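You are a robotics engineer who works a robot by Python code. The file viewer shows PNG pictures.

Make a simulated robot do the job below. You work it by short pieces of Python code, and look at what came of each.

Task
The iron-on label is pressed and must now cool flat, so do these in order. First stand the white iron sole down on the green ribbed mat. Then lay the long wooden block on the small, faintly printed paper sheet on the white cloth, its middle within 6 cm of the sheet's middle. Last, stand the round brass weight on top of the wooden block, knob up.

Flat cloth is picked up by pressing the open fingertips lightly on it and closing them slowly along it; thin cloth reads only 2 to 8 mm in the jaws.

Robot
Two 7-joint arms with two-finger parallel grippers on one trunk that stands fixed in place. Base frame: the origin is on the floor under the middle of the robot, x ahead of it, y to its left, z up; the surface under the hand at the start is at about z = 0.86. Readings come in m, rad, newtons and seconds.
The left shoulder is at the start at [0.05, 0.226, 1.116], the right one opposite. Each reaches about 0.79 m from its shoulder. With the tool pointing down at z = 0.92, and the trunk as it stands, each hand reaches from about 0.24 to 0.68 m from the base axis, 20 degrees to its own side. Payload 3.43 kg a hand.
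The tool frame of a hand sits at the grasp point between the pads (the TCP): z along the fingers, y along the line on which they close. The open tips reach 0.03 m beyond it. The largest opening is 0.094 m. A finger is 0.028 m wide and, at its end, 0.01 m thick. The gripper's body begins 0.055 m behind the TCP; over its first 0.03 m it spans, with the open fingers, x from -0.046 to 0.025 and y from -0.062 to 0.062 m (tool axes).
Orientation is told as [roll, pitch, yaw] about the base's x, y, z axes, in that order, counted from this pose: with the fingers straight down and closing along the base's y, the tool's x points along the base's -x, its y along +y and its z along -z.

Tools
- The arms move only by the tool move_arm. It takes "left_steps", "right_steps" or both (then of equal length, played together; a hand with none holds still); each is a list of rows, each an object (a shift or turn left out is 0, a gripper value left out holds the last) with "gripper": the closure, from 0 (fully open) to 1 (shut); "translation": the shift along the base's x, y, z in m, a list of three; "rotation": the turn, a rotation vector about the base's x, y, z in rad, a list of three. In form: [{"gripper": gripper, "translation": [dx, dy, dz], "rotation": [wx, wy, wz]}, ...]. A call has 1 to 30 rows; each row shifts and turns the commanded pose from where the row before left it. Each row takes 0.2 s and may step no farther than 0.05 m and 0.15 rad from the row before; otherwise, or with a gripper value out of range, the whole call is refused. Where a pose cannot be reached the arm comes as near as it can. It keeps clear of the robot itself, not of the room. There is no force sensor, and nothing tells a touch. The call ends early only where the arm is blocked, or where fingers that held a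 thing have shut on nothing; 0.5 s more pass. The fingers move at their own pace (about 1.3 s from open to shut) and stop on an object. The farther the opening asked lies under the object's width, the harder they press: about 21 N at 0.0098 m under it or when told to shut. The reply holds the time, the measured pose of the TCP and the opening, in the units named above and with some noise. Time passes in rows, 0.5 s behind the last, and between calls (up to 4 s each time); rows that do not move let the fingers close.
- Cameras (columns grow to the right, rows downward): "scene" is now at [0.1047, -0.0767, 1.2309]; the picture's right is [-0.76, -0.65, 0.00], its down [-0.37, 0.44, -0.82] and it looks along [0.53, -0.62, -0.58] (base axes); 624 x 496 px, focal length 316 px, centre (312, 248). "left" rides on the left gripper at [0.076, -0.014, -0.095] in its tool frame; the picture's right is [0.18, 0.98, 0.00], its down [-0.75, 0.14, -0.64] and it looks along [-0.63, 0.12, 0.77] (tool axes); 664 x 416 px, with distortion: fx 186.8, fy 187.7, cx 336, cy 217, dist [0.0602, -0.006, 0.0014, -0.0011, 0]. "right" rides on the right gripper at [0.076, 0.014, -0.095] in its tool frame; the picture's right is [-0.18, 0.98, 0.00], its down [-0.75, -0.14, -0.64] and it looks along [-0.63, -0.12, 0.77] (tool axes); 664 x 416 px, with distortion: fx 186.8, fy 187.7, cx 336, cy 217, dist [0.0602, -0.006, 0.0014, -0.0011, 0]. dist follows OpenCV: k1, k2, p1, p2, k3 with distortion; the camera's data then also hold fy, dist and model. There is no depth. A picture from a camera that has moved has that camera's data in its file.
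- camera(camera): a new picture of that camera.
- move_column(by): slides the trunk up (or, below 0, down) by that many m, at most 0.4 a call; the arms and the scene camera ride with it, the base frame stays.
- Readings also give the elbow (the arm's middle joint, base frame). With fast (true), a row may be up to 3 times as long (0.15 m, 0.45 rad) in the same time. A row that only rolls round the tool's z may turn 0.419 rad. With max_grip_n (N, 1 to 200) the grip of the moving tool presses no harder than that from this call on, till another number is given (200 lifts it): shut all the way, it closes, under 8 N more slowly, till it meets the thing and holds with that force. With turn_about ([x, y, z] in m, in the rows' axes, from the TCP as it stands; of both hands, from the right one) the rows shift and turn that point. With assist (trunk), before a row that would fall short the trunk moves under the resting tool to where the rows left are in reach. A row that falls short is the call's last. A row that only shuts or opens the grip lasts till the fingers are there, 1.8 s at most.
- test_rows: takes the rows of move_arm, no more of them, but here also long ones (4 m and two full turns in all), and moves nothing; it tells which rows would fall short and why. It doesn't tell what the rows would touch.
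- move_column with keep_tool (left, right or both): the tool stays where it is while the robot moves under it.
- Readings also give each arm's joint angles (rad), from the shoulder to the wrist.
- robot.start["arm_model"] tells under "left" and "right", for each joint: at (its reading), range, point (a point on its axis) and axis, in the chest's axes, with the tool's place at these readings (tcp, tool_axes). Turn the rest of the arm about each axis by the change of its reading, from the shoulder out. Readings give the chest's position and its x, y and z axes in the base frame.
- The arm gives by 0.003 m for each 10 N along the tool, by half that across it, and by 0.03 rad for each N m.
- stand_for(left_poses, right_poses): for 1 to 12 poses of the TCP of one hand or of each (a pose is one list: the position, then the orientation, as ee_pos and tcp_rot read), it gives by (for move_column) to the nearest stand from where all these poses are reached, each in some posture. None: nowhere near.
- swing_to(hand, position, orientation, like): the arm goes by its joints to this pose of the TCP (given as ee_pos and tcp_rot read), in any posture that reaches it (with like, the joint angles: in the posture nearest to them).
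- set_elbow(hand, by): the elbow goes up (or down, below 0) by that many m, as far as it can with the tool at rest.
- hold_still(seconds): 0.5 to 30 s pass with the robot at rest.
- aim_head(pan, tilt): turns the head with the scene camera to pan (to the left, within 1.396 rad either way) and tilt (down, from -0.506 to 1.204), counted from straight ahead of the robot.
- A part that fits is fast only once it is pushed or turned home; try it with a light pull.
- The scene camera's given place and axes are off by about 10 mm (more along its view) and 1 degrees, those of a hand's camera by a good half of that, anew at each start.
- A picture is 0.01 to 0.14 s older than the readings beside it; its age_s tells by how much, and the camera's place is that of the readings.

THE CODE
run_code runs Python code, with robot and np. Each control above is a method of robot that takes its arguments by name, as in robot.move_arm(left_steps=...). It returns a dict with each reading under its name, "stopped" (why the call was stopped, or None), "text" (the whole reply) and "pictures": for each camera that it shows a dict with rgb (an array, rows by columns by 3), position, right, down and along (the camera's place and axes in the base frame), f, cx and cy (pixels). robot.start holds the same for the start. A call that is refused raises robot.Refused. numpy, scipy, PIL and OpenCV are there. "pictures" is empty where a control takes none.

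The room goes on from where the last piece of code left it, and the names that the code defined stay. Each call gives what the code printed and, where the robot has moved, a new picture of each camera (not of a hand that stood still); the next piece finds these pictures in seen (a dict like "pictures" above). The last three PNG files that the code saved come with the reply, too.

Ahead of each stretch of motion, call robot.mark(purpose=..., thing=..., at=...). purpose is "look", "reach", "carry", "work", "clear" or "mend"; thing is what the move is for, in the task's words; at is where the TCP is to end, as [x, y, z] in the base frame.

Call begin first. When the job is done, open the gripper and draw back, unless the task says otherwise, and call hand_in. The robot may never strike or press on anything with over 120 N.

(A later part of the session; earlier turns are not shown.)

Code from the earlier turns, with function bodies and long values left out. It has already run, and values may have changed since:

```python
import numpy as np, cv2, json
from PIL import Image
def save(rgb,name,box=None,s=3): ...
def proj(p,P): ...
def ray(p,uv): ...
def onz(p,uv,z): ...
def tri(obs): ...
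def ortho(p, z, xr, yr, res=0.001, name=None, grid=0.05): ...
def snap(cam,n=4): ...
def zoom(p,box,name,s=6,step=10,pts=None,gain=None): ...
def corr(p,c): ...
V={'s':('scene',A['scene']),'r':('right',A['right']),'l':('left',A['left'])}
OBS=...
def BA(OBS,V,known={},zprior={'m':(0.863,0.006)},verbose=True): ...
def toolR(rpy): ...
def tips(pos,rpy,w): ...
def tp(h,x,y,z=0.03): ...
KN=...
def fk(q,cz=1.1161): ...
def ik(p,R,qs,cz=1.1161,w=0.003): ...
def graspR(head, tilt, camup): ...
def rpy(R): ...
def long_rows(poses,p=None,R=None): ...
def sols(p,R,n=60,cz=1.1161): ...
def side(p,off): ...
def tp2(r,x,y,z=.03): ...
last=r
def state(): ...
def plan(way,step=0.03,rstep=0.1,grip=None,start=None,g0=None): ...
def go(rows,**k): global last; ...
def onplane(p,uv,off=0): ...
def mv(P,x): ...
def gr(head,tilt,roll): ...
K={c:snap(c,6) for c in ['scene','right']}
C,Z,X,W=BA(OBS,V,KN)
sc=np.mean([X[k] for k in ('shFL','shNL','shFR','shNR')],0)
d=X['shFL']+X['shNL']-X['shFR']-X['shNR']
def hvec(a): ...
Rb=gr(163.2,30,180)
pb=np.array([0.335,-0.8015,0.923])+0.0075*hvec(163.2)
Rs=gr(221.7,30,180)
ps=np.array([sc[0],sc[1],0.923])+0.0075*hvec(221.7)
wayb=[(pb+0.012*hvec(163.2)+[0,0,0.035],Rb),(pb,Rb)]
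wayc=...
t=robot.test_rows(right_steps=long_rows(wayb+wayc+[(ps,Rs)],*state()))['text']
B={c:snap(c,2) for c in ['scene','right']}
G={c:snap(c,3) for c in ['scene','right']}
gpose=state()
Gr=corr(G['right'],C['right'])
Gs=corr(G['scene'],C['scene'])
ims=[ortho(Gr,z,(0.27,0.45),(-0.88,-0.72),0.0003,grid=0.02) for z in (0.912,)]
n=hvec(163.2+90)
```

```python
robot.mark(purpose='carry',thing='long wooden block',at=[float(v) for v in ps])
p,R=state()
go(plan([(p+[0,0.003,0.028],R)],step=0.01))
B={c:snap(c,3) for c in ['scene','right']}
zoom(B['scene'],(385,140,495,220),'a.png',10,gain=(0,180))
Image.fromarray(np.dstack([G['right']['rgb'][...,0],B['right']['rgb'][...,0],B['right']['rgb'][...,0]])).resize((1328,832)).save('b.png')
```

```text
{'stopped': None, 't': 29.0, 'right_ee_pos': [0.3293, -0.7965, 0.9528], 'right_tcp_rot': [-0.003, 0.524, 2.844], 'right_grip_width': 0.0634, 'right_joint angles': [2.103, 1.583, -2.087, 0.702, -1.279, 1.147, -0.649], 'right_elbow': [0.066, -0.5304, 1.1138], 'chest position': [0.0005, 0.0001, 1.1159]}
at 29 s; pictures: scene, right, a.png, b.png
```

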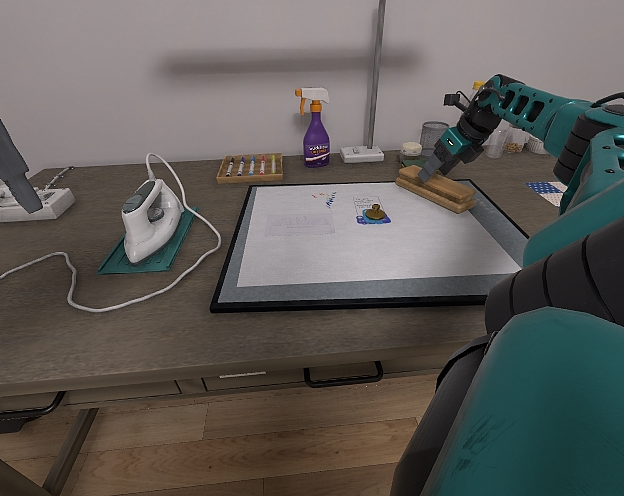

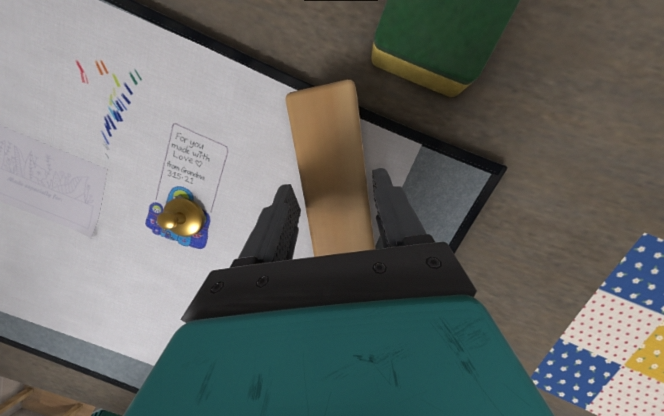

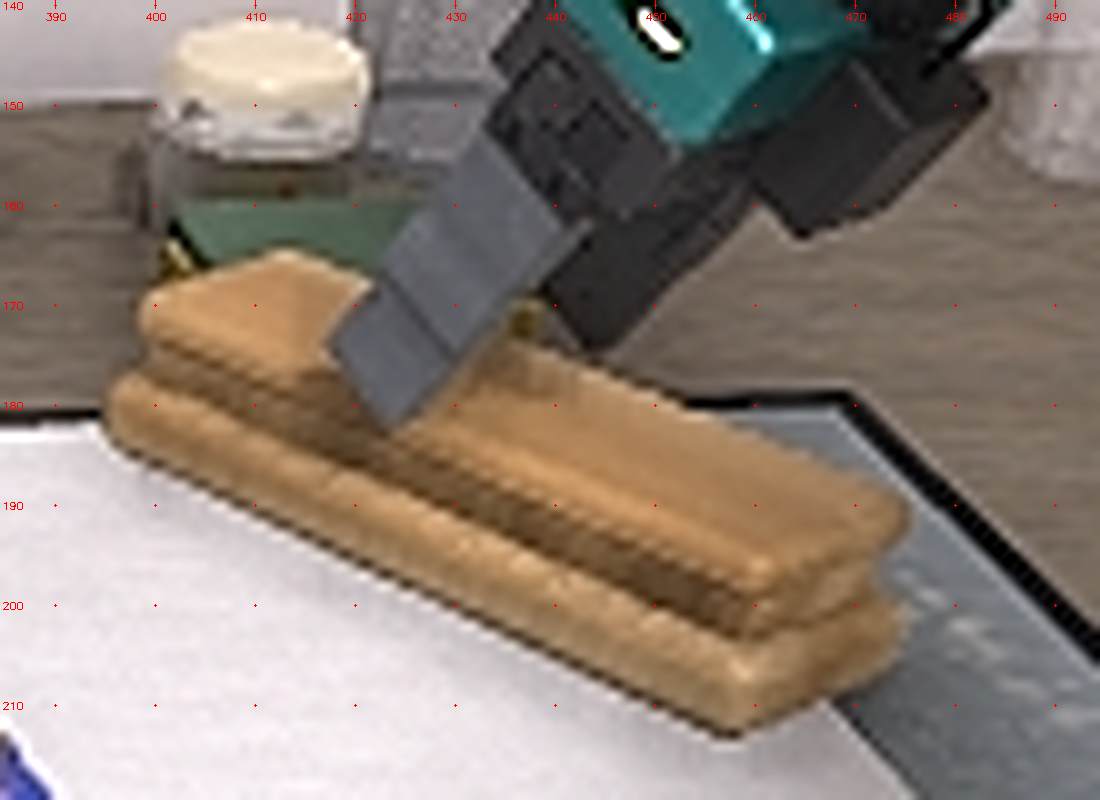

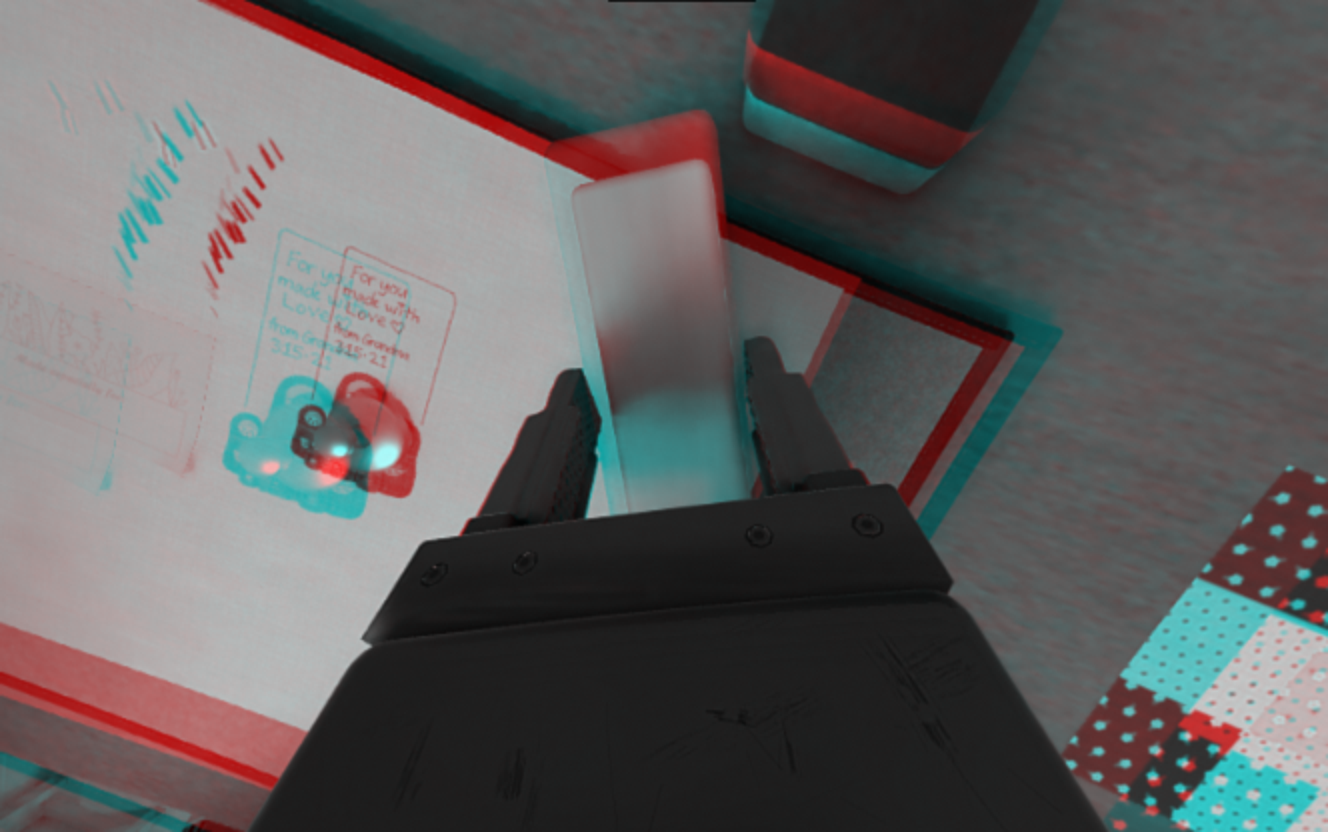

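```python
print(last['text'])
Br=corr(B['right'],C['right']);Bs=corr(B['scene'],C['scene'])
ims=[ortho(c,0.913,(0.21,0.45),(-0.88,-0.72),0.0003,grid=0.02) for c in (Br,W['r3'])]
Image.fromarray(np.clip(np.hstack(ims)*1.5,0,255).astype(np.uint8)).save('a.png')
def blockfit(c,z,c0,head,srange):
    h=hvec(head);n=hvec(head+90);out=[]
    for s in srange:
        l=np.arange(-0.045,0.045,0.0002);P=c0+s*h+l[:,None]*n;P[:,2]=z
        uv=proj(c,P).astype(np.float32);v=cv2.remap(c['rgb'],uv[None,:,0],uv[None,:,1],cv2.INTER_LINEAR)[0].astype(float)
        m=(v[:,0]-v[:,2])/(v[:,0]+v[:,2]+20)>0.13; out.append((s,l[m].min(),l[m].max(),(l[m].min()+l[m].max())/2))
    l=np.arange(-0.12,0.12,0.0002);P=c0+l[:,None]*h;P[:,2]=z
    uv=proj(c,P).astype(np.float32);v=cv2.remap(c['rgb'],uv[None,:,0],uv[None,:,1],cv2.INTER_LINEAR)[0].astype(float)
    m=((v[:,0]-v[:,2])/(v[:,0]+v[:,2]+20)>0.17)&(v[:,0]>60)
    return np.array(out),l[m].min(),l[m].max()
c0=np.array([0.335,-0.8015,0.913])
print(blockfit(W['r3'],0.913,c0,163.2,(-.07,-.05,-.03,0,.03,.07)))
print(blockfit(Br,0.913,c0,163.2,(-.07,-.05,-.03,0,.03)))
# side profile from the scene camera
for uv in ((459,197.5),(458,204),(457,208),(457,213.3)):
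    print(uv,[ (off,round(float((Bs['position']+ray(Bs,uv)*((c0-off*hvec(253.2)-Bs['position'])@hvec(253.2))/(ray(Bs,uv)@hvec(253.2)))[2]),4)) for off in (0.028,0.032,0.036)])
```

```text
t: 29.0
left_ee_pos: [0.4076, -0.0333, 1.1558]
left_tcp_rot: [0.0, 0.001, -0.001]
left_grip_width: 0.094
left_joint angles: [2.213, 0.098, -1.674, 1.314, -0.942, 1.7, -1.916]
left_elbow: [0.298, 0.2368, 1.2992]
right_ee_pos: [0.3293, -0.7965, 0.9528]
right_tcp_rot: [-0.003, 0.524, 2.844]
right_grip_width: 0.0634
right_joint angles: [2.103, 1.583, -2.087, 0.702, -1.279, 1.147, -0.649]
right_elbow: [0.066, -0.5304, 1.1138]
right joints allow a turn about the tool's z of: [3.665, -2.269]
trunk travel left (down, up): [-0.143, 0.123]
chest position: [0.0005, 0.0001, 1.1159]
chest axes: [[1.0, 0.0, 0.0], [0.0, 1.0, 0.0001], [0.0, -0.0001, 1.0]]
head pan, tilt: [-0.869, 0.614]
(array([[-0.07  , -0.0284,  0.0448,  0.0082],
       [-0.05  , -0.0284,  0.0294,  0.0005],
       [-0.03  , -0.0282,  0.0294,  0.0006],
       [ 0.    , -0.028 ,  0.0294,  0.0007],
       [ 0.03  , -0.0282,  0.0296,  0.0007],
       [ 0.07  , -0.028 ,  0.0302,  0.0011]]), np.float64(-0.09599999999999931), np.float64(0.09380000000000613))
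(array([[-0.07  , -0.0334,  0.0448,  0.0057],
       [-0.05  , -0.0336,  0.0244, -0.0046],
       [-0.03  , -0.0332,  0.024 , -0.0046],
       [ 0.    , -0.0334,  0.0238, -0.0048],
       [ 0.03  , -0.034 ,  0.0236, -0.0052]]), np.float64(-0.09439999999999926), np.float64(0.04820000000000482))
(459, 197.5) [(0.028, 0.9106), (0.032, 0.9128), (0.036, 0.9149)]
(458, 204) [(0.028, 0.8953), (0.032, 0.8975), (0.036, 0.8998)]
(457, 208) [(0.028, 0.8852), (0.032, 0.8875), (0.036, 0.8899)]
(457, 213.3) [(0.028, 0.8731), (0.032, 0.8755), (0.036, 0.8779)]
at 29 s; pictures: a.png
```

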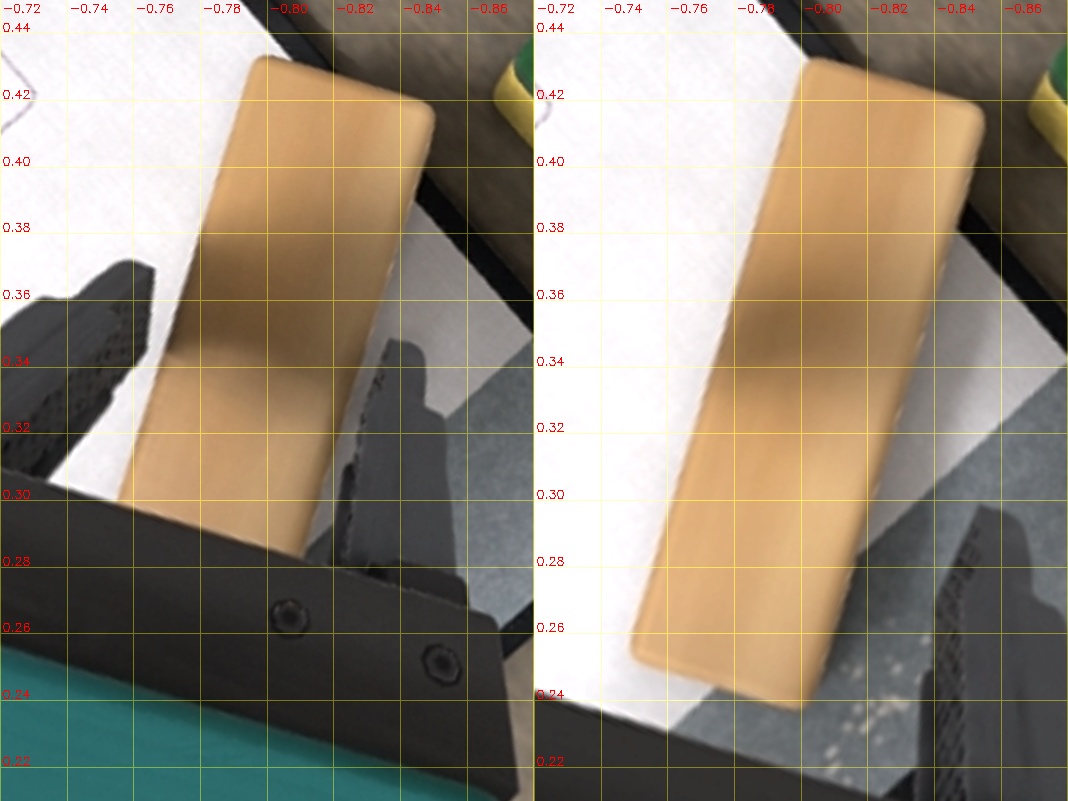

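```python
bc=np.array([0.3359,-0.7968,0.912])
Rb=gr(163.0,30,180); pb=bc+0.0105*hvec(163)+[0,0,0.019]
robot.mark(purpose='mend',thing='long wooden block',at=[float(v) for v in pb])
go([{'gripper':0.17}]+plan([(pb,Rb)],step=0.01)+[{'gripper':1.0}])
G={c:snap(c,3) for c in ['scene','right']}; gpose=state()
zoom(G['right'],(250,40,430,280),'a.png',4,gain=(0,140))
zoom(G['scene'],(385,150,485,220),'b.png',10,gain=(0,180))
```

```text
{'stopped': None, 't': 32.2, 'right_ee_pos': [0.3264, -0.7926, 0.9296], 'right_tcp_rot': [0.002, 0.524, 2.845], 'right_grip_width': 0.0579, 'right_joint angles': [2.056, 1.613, -2.112, 0.749, -1.239, 1.082, -0.646], 'right_elbow': [0.0604, -0.5321, 1.1108], 'chest position': [0.0003, 0.0003, 1.1159]}
at 32 s; pictures: scene, right, a.png, b.png
```

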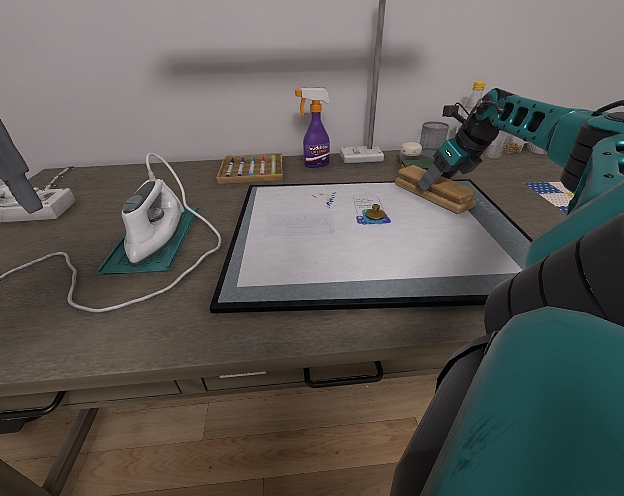

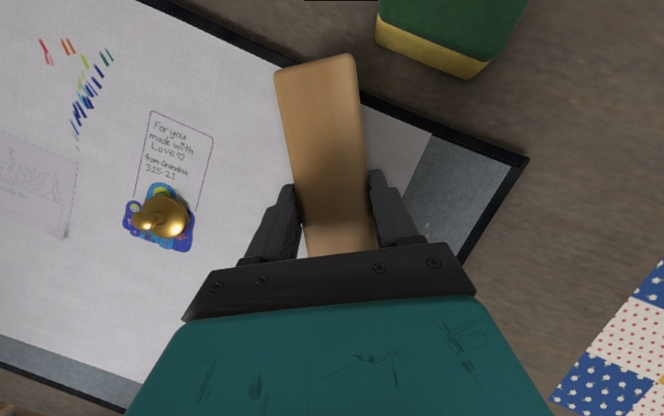

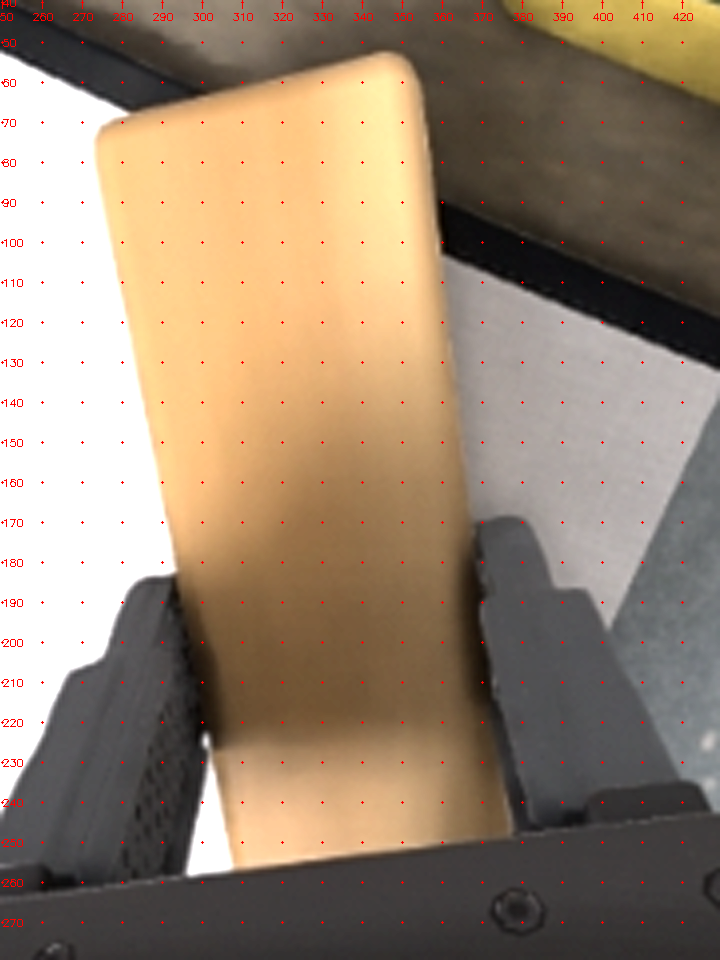

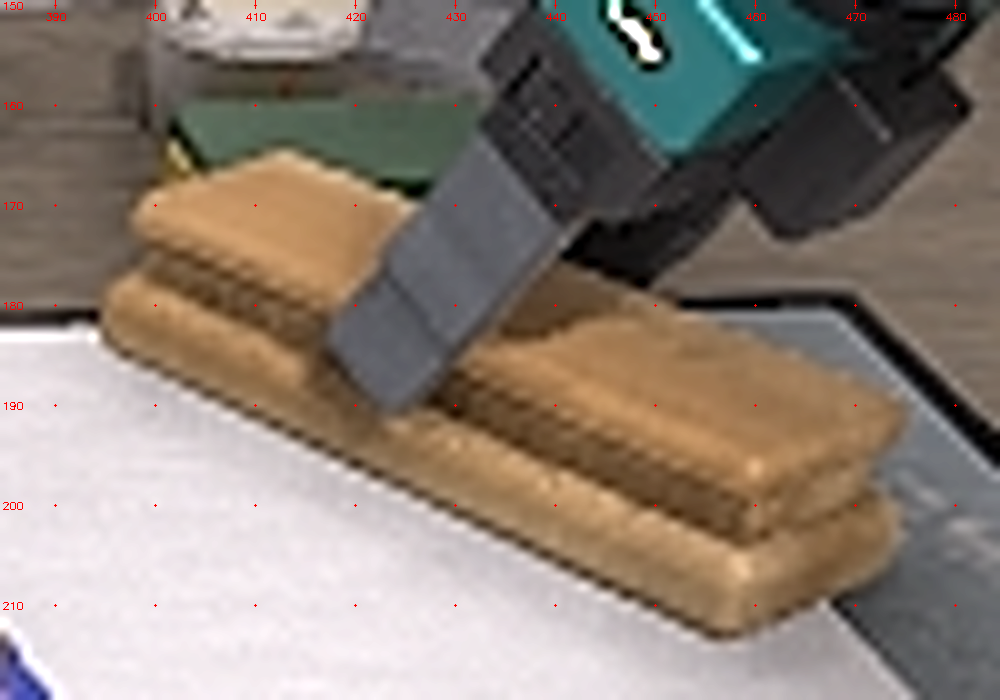

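```python
ps=np.array([sc[0],sc[1],gpose[0][2]])+0.0105*hvec(221.7)
robot.mark(purpose='carry',thing='long wooden block',at=[float(v) for v in ps])
p,R=state()
go(plan([(p+[0,0,0.016],R)],step=0.008))
B={c:snap(c,3) for c in ['scene','right']}
zoom(B['scene'],(385,140,495,220),'a.png',9,gain=(0,180))
Image.fromarray(np.dstack([G['right']['rgb'][...,0],B['right']['rgb'][...,0],B['right']['rgb'][...,0]])).resize((1328,832)).save('b.png')
```

```text
{'stopped': None, 't': 33.5, 'right_ee_pos': [0.3262, -0.7948, 0.9454], 'right_tcp_rot': [0.0, 0.522, 2.844], 'right_grip_width': 0.0579, 'right_joint angles': [2.079, 1.611, -2.054, 0.745, -1.304, 1.136, -0.628], 'right_elbow': [0.0579, -0.5326, 1.1105], 'chest position': [0.0007, -0.0003, 1.1159]}
at 34 s; pictures: scene, right, a.png, b.png
```

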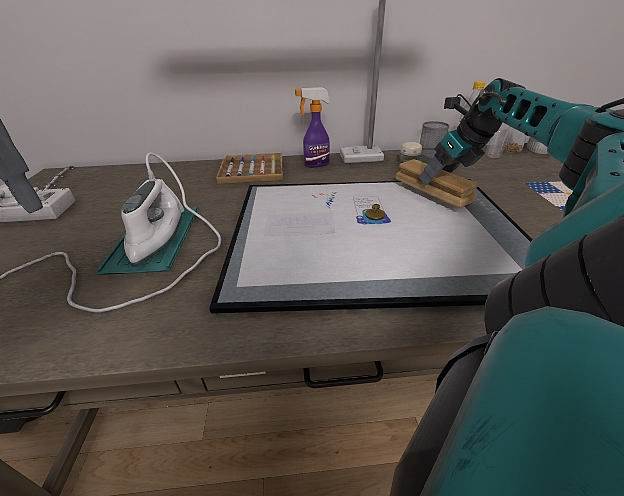

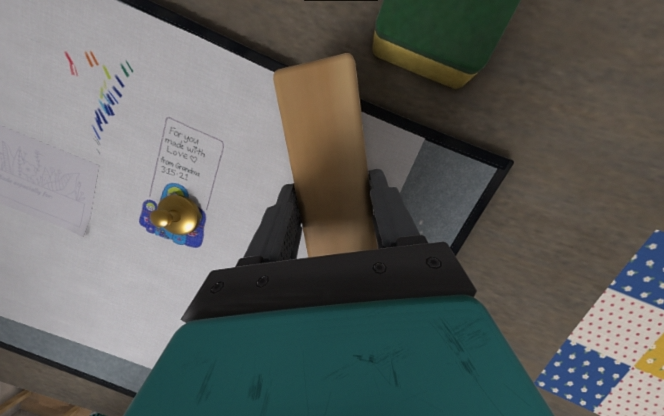

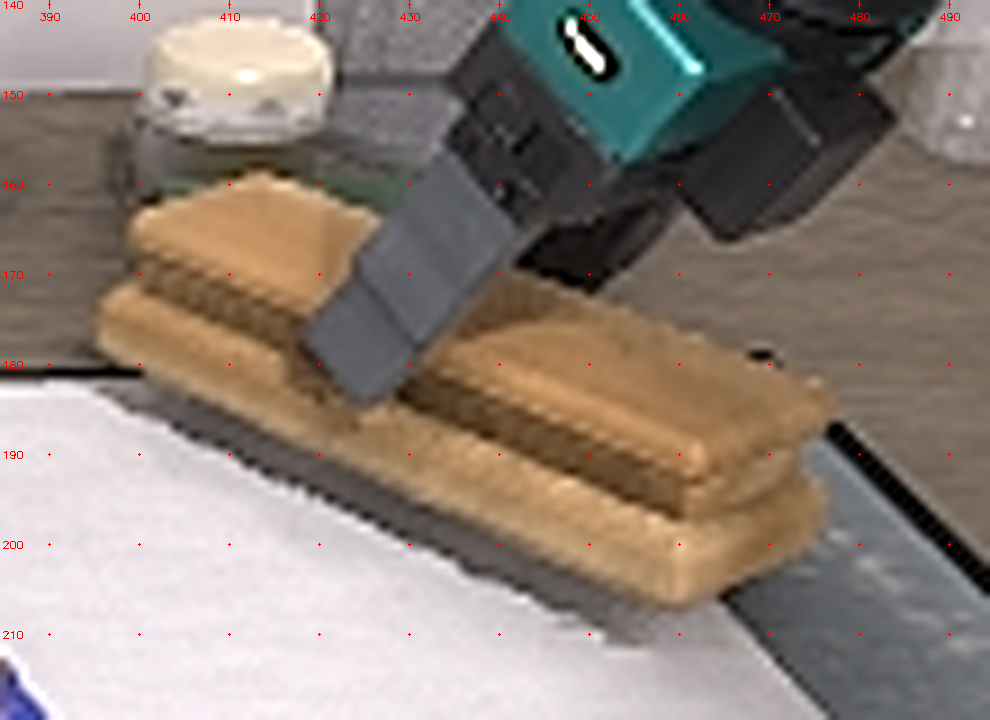

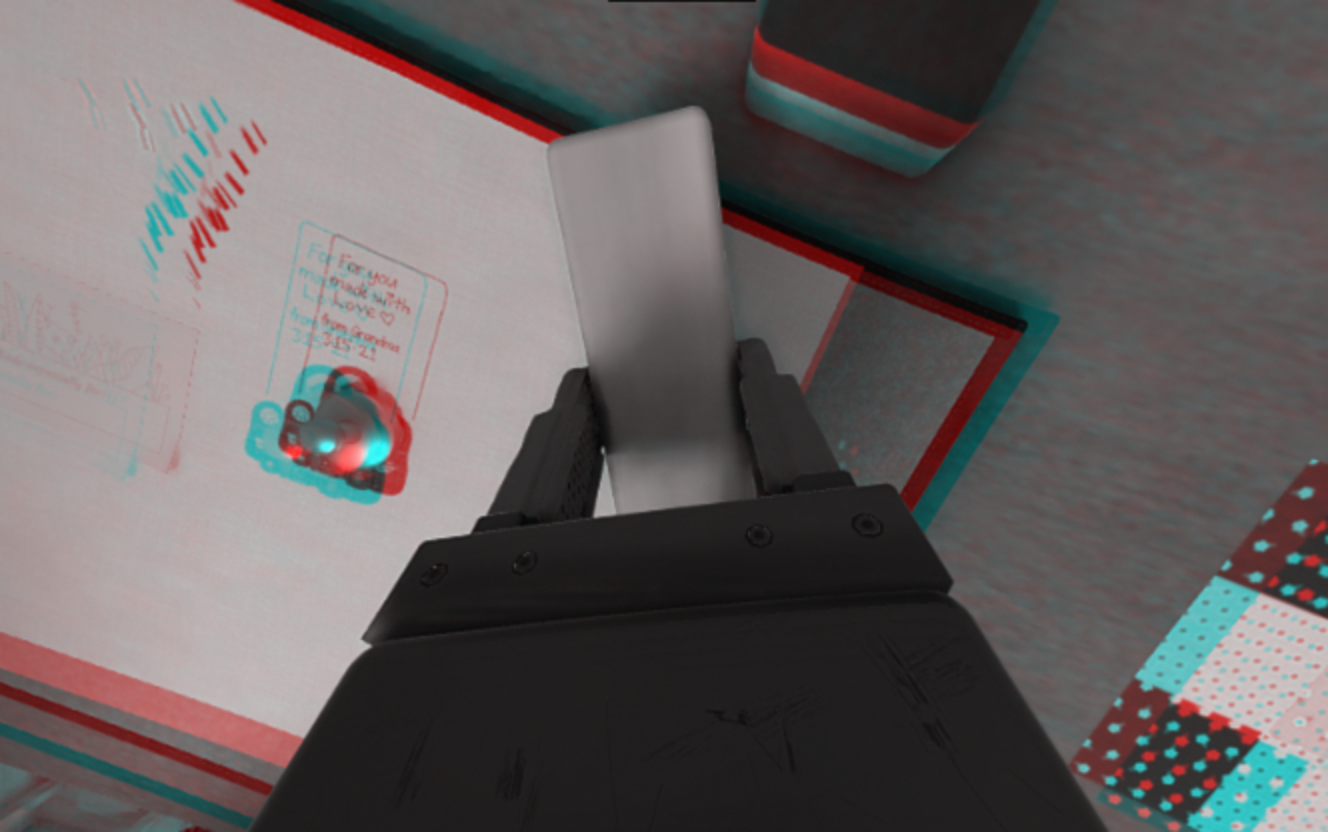

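```python
p,R=state()
wayc=[(p+[0.012,0.04,0.04],gr(170,30,180)),(np.array([0.42,-0.63,0.995]),gr(197,30,180)),(ps+[-0.012,-0.018,0.052],gr(218,30,180)),(ps+[0,0,0.018],Rs)]
rows=plan(wayc,step=0.024,rstep=0.08);print(len(rows))
t=robot.test_rows(right_steps=rows+[{'translation':[0,0,-0.02]}])['text'];print(t)
assert t.startswith('every')
go(rows)
B={c:snap(c,4) for c in ['scene','right']}
Br=corr(B['right'],C['right'])
SH=np.array([X[k] for k in ('shFL','shNL','shFR','shNR')])
zoom(Br,(200,30,470,290),'a.png',4,pts=proj(Br,SH),gain=(40,200))
Image.fromarray(np.dstack([G['right']['rgb'][...,0],B['right']['rgb'][...,0],B['right']['rgb'][...,0]])).resize((1328,832)).save('b.png')
```

```text
18
every row is in reach
{'stopped': None, 't': 37.6, 'right_ee_pos': [0.498, -0.5005, 0.9474], 'right_tcp_rot': [0.0, 0.524, -2.417], 'right_grip_width': 0.0579, 'right_joint angles': [1.929, 1.33, -2.046, 1.262, -1.04, 1.136, -0.93], 'right_elbow': [0.1355, -0.5169, 1.1373], 'chest position': [0.0007, -0.0022, 1.1161]}
at 38 s; pictures: scene, right, a.png, b.png
```

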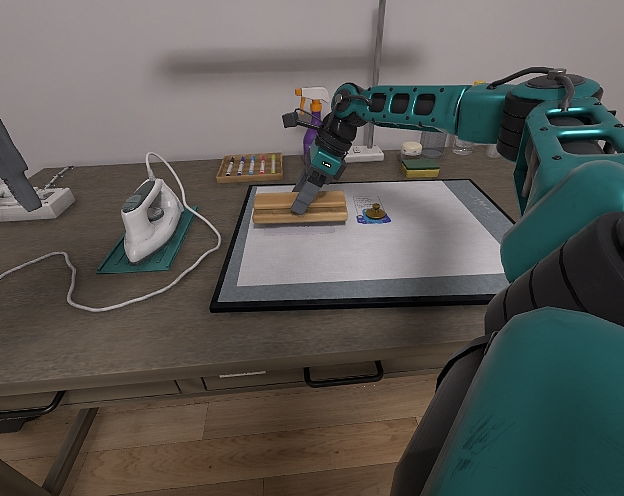

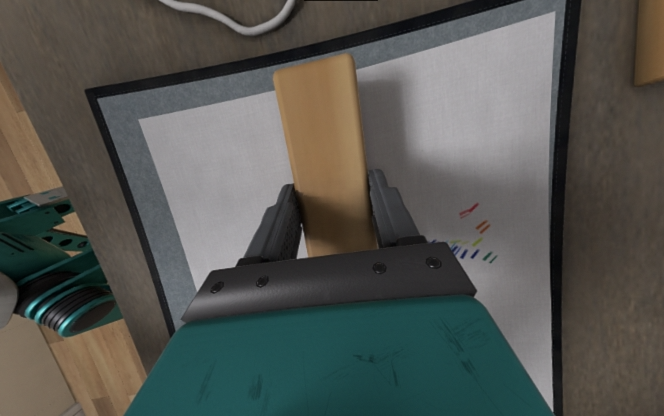

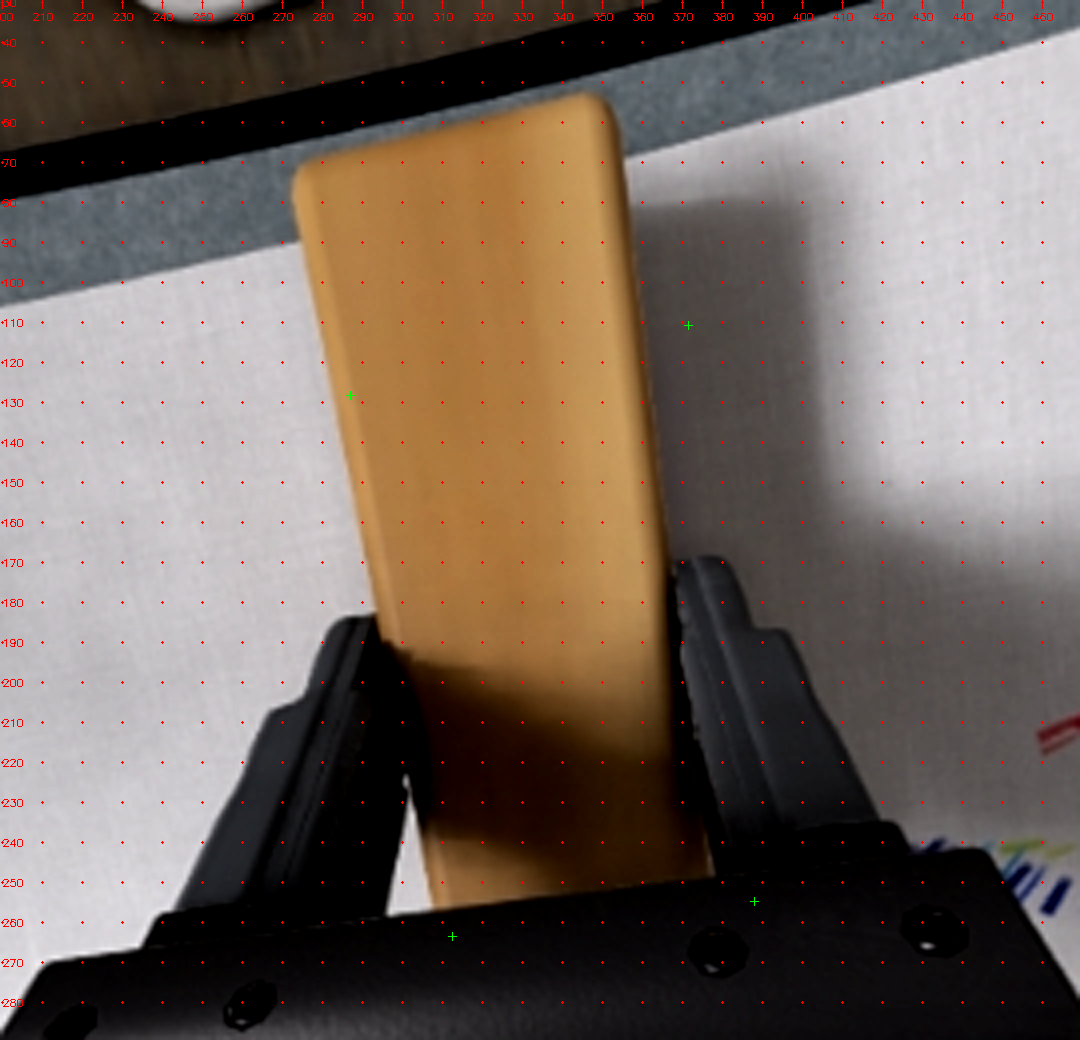

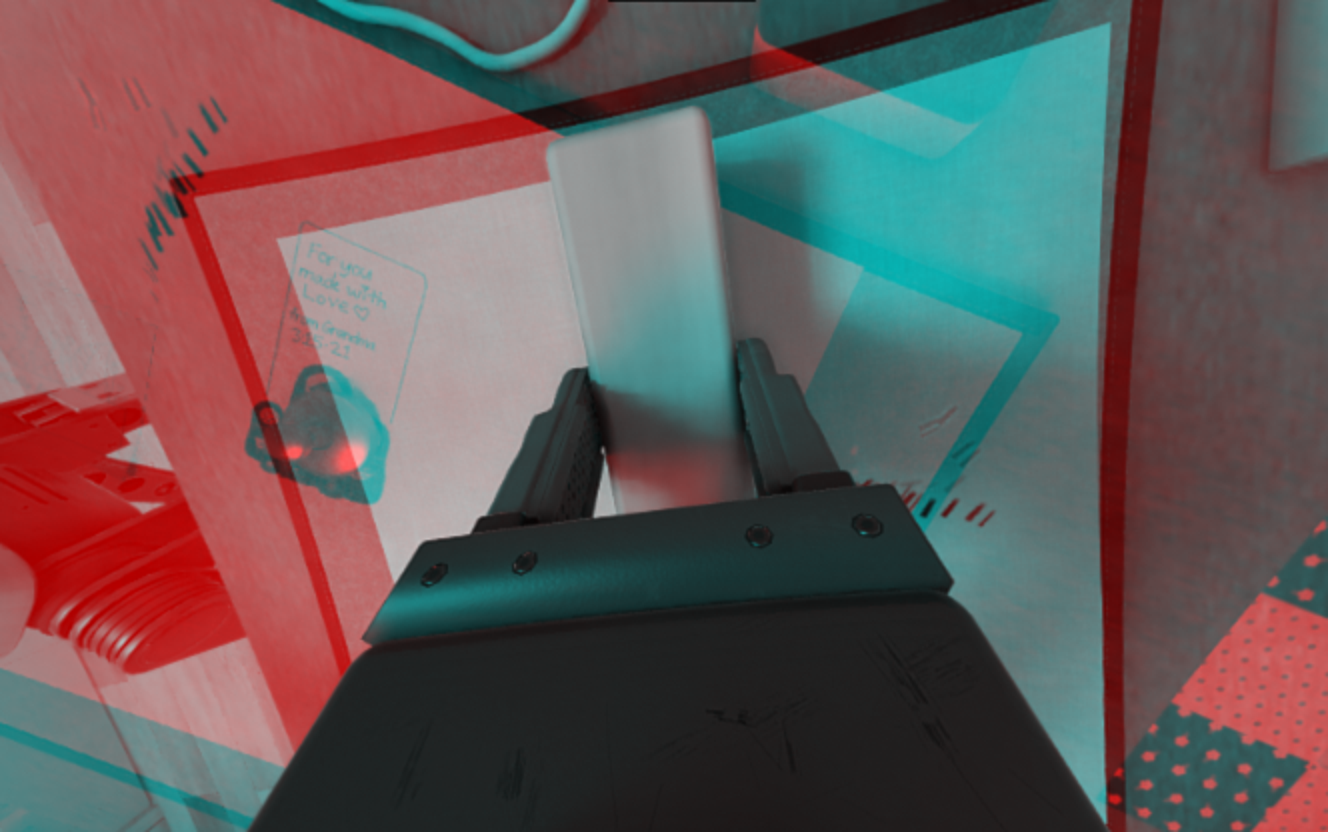

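```python
p,R=state()
go(plan([(np.array([p[0],p[1],gpose[0][2]-0.001]),R)],step=0.007))
B={c:snap(c,4) for c in ['scene','right']}
zoom(B['scene'],(240,160,400,250),'a.png',8,gain=(20,200))
# weight details from the close views
Gr=corr(G['right'],C['right'])
zoom(Gr,(115,175,205,260),'b.png',10,pts=proj(Gr,[X['knob'],X['disc']]),gain=(0,200))
```

```text
{'stopped': None, 't': 38.8, 'right_ee_pos': [0.4989, -0.5012, 0.9309], 'right_tcp_rot': [0.002, 0.524, -2.417], 'right_grip_width': 0.0579, 'right_joint angles': [1.881, 1.326, -2.047, 1.258, -1.023, 1.091, -0.953], 'right_elbow': [0.1405, -0.5181, 1.1335], 'chest position': [0.0004, -0.0019, 1.1162]}
at 39 s; pictures: scene, right, a.png, b.png
```

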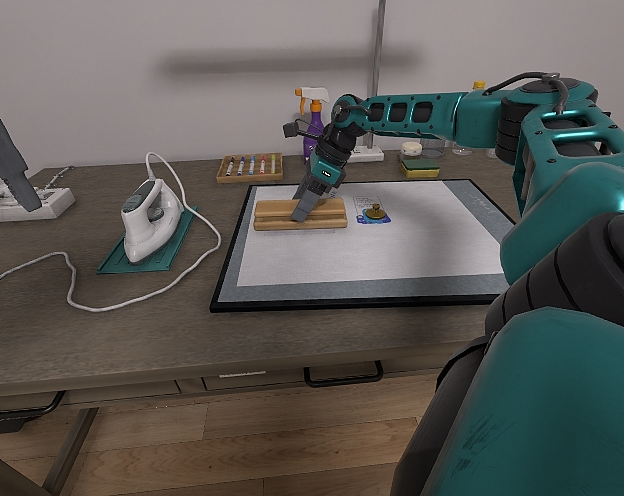

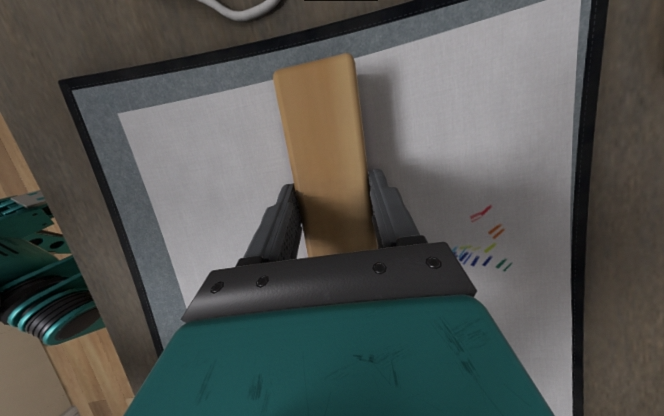

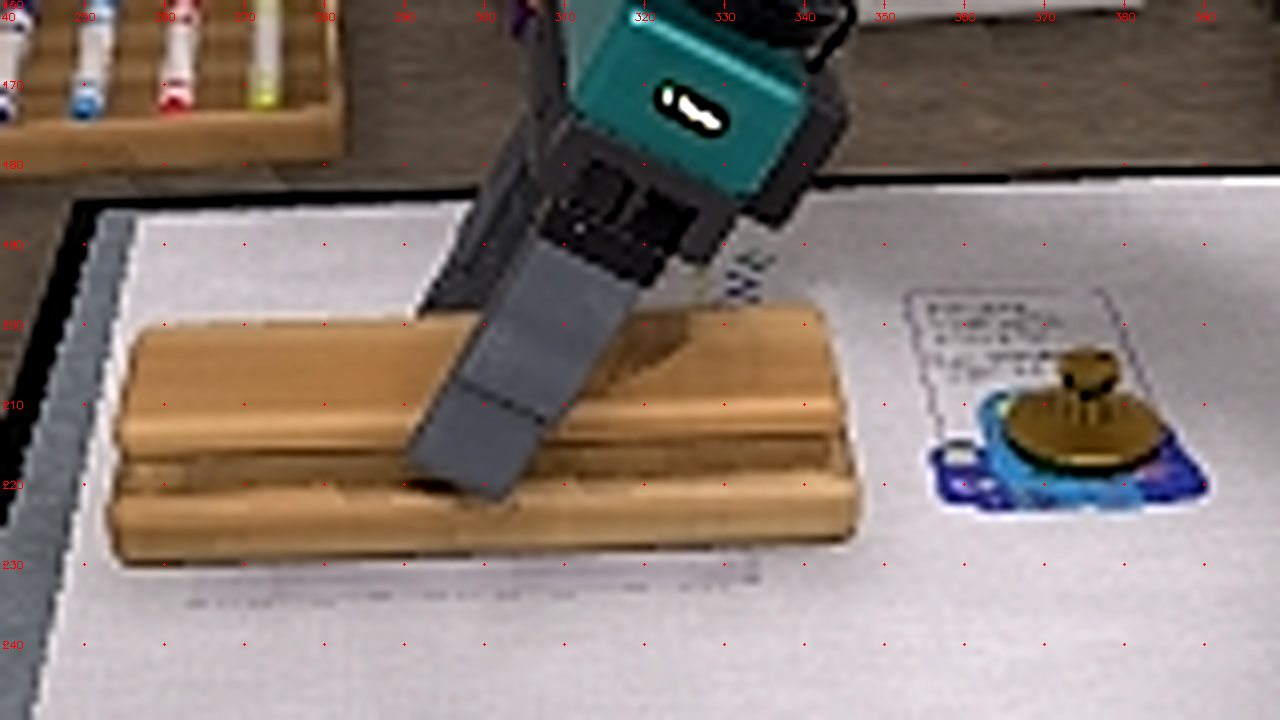

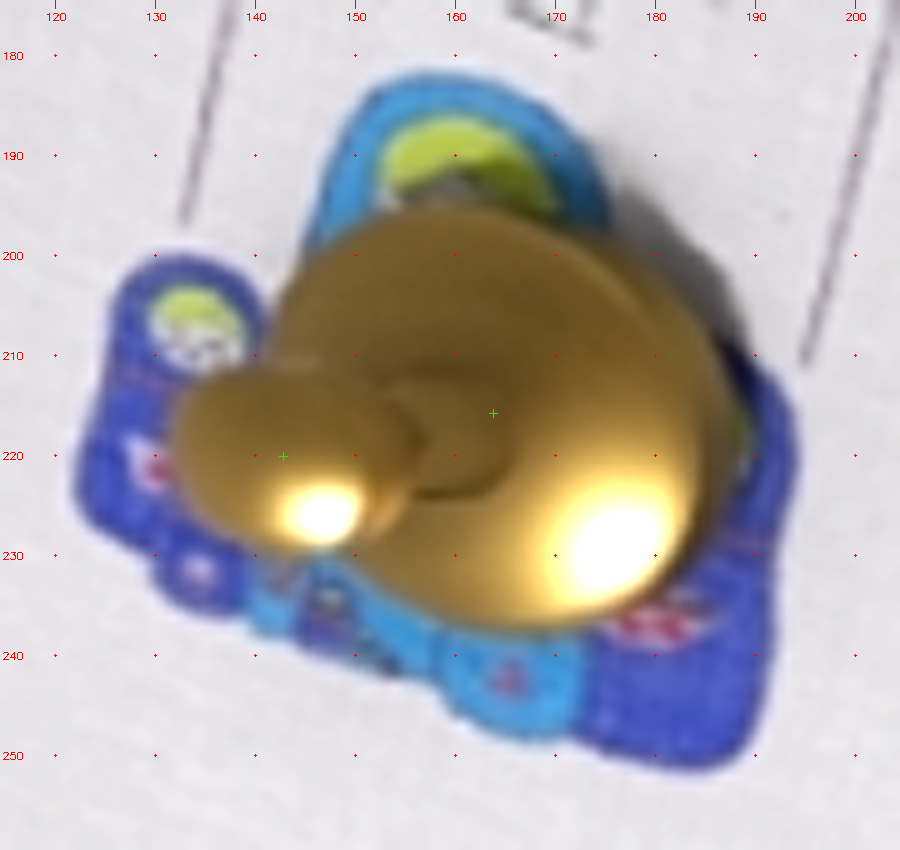

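```python
p,R=state(); bcen=p-0.0105*hvec(221.7)
Rw=gr(221.7,0,180); pw=np.array([0.395,-0.6256,0.9165])
w1=[(p+0.008*hvec(221.7)+[0,0,0.045],gr(221.7,27,180))]
w2=[(np.array([0.44,-0.572,0.985]),gr(221.7,10,180)),(pw+[0,0,0.04],Rw)]
t=robot.test_rows(right_steps=long_rows(w1+w2+[(pw,Rw),(pw+[0,0,.07],Rw),(np.array([bcen[0],bcen[1],0.985]),Rw),(np.array([bcen[0],bcen[1],0.96]),Rw)],*state()))['text'];print(t)
assert t.startswith('every')
robot.mark(purpose='clear',thing='long wooden block',at=[float(v) for v in w1[0][0]])
go([{'gripper':0.15}]+plan(w1,step=0.025))
robot.mark(purpose='reach',thing='round brass weight',at=[float(v) for v in pw])
go(plan(w2,step=0.03,rstep=0.09,grip=0.52))
B={c:snap(c,5) for c in ['scene','right']}
Br=corr(B['right'],C['right']);Bs=corr(B['scene'],C['scene'])
zoom(Br,(270,100,400,230),'a.png',7,pts=proj(Br,[X['knob'],X['disc']]))
zoom(Bs,(240,150,410,250),'b.png',8,pts=proj(Bs,np.vstack([tips(last['right_ee_pos'],last['right_tcp_rot'],last['right_grip_width']),X['knob']])),gain=(20,200))
```

```text
every row is in reach
{'stopped': None, 't': 40.7, 'right_ee_pos': [0.4917, -0.5038, 0.976], 'right_tcp_rot': [0.002, 0.474, -2.408], 'right_grip_width': 0.0798, 'right_joint angles': [1.977, 1.328, -2.005, 1.262, -1.11, 1.246, -0.88], 'right_elbow': [0.1371, -0.5174, 1.1443], 'chest position': [0.0005, -0.0019, 1.1161]}
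{'stopped': None, 't': 42.8, 'right_ee_pos': [0.3967, -0.6272, 0.9539], 'right_tcp_rot': [0.001, -0.007, -2.408], 'right_grip_width': 0.0448, 'right_joint angles': [2.075, 1.374, -2.124, 1.1, -1.466, 1.564, -1.033], 'right_elbow': [0.1228, -0.5188, 1.142], 'chest position': [0.0005, -0.0019, 1.1163]}
at 43 s; pictures: scene, right, a.png, b.png
```

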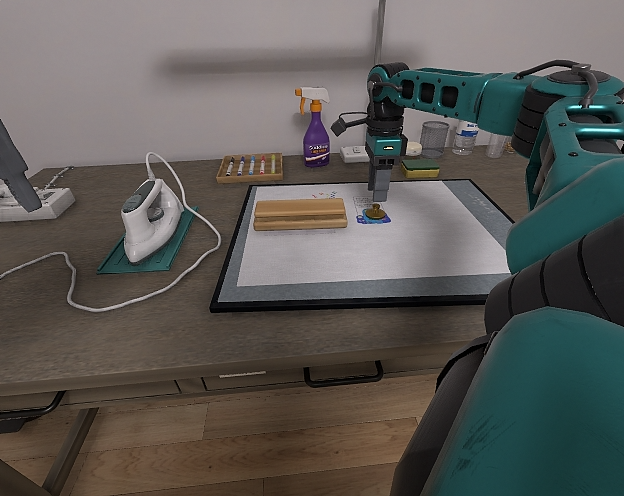

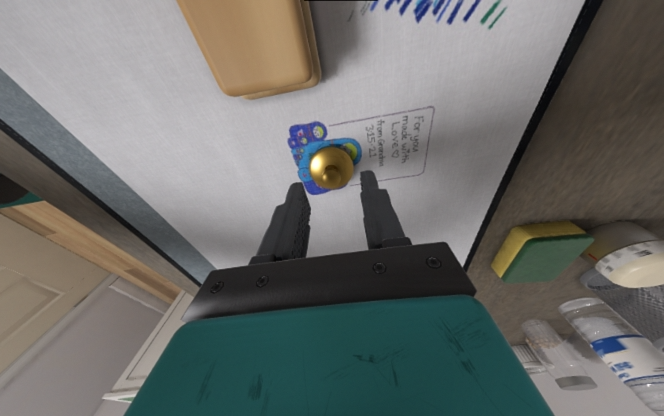

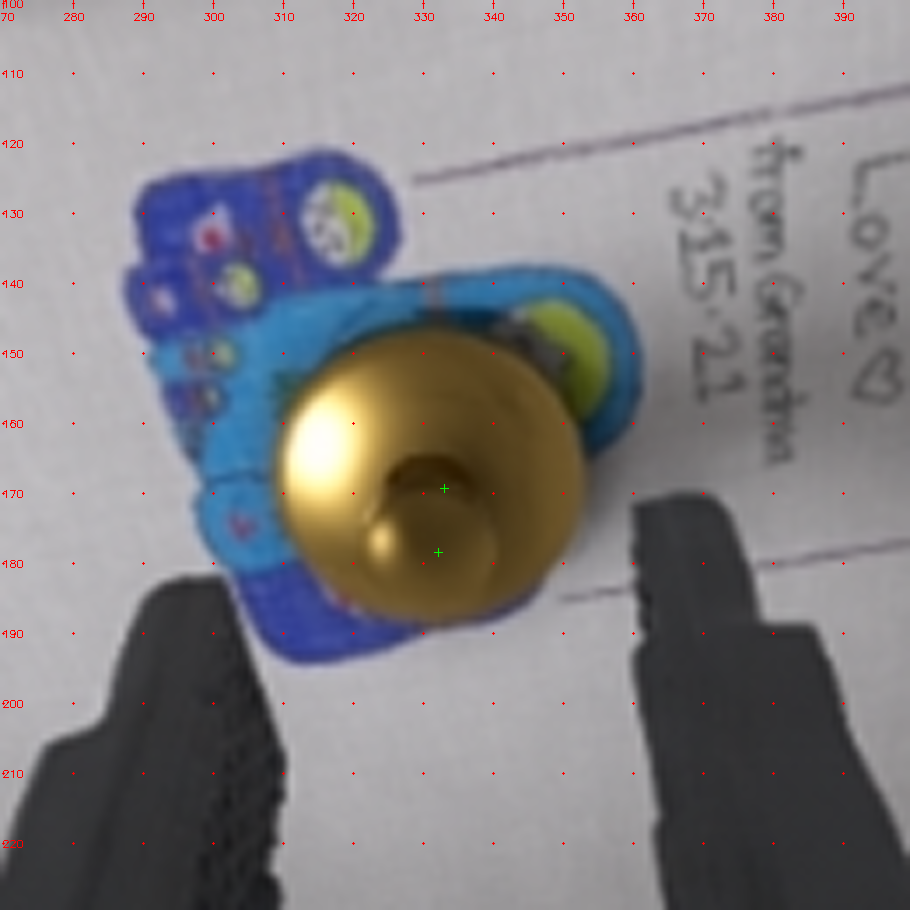

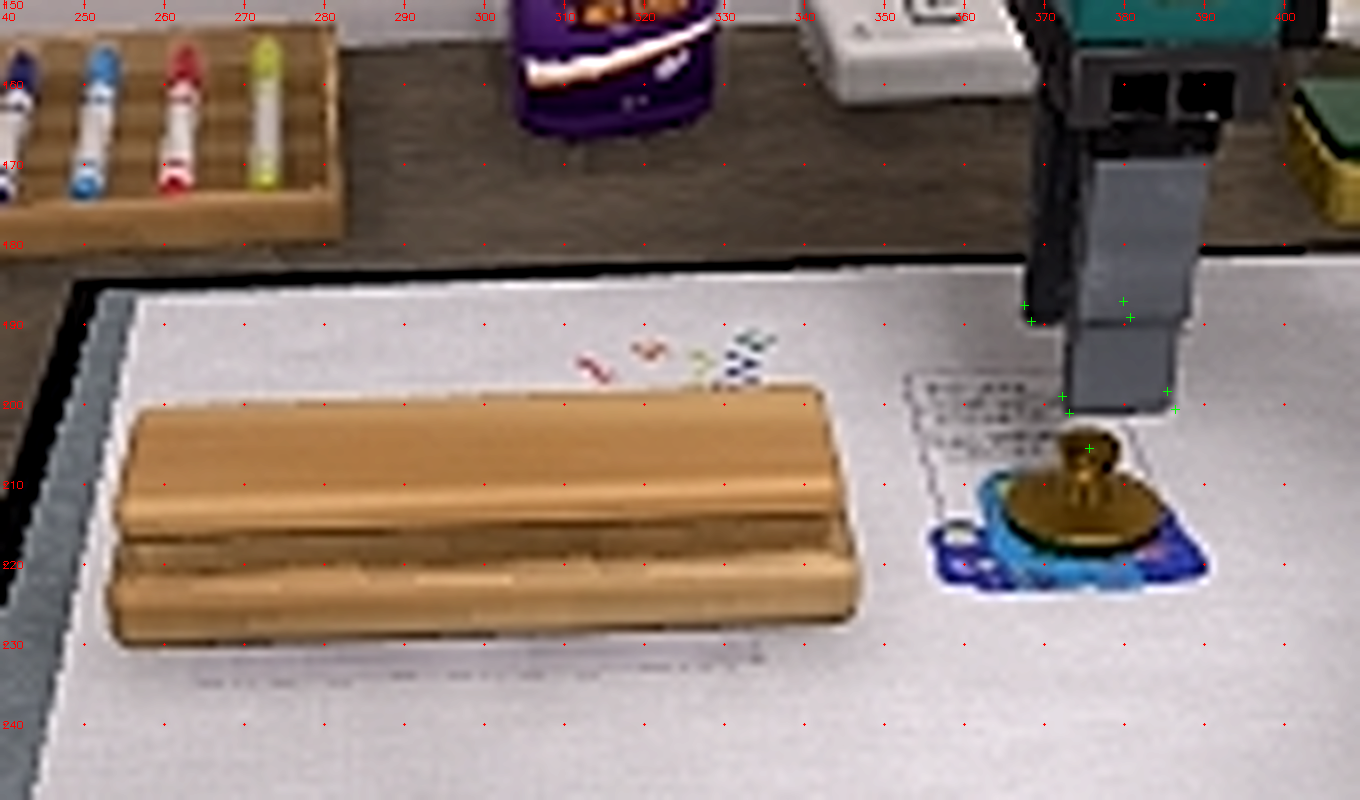

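```python
kn=tri([(Br,(331.5,178.5)),(Gr,(143.5,220.5)),(W['r3'],(194,179.5)),(Bs,(375.4,205.7))]);print(kn)
WH=B
pw=np.array([kn[0][0],kn[0][1],0.9165])
go(plan([(pw,Rw)],step=0.014))
B={c:snap(c,3) for c in ['scene','right']}
zoom(B['right'],(270,150,400,270),'a.png',6)
go([{'gripper':1.0}])
G2={c:snap(c,3) for c in ['scene','right']}; wpose=state()
zoom(G2['right'],(270,150,400,270),'b.png',6)
zoom(WH['right'],(170,0,340,120),'c.png',6)
```

```text
(array([ 0.3946, -0.625 ,  0.8964]), [array([ 0.3, -0.4]), array([-0.6, -0.3]), array([-0. ,  0.4]), array([0.2, 0. ])])
{'stopped': None, 't': 44.2, 'right_ee_pos': [0.3929, -0.6232, 0.9169], 'right_tcp_rot': [0.001, 0.003, -2.418], 'right_grip_width': 0.0448, 'right_joint angles': [1.993, 1.398, -2.136, 1.136, -1.442, 1.464, -1.012], 'right_elbow': [0.1188, -0.5216, 1.1357], 'chest position': [0.0005, -0.0019, 1.1163]}
{'stopped': None, 't': 45.1, 'right_ee_pos': [0.3934, -0.6229, 0.9171], 'right_tcp_rot': [0.001, 0.003, -2.418], 'right_grip_width': 0.017, 'right_joint angles': [1.993, 1.396, -2.135, 1.136, -1.442, 1.464, -1.011], 'right_elbow': [0.1178, -0.5225, 1.1331], 'chest position': [0.0005, -0.0019, 1.1163]}
at 45 s; pictures: scene, right, a.png, b.png, c.png
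```

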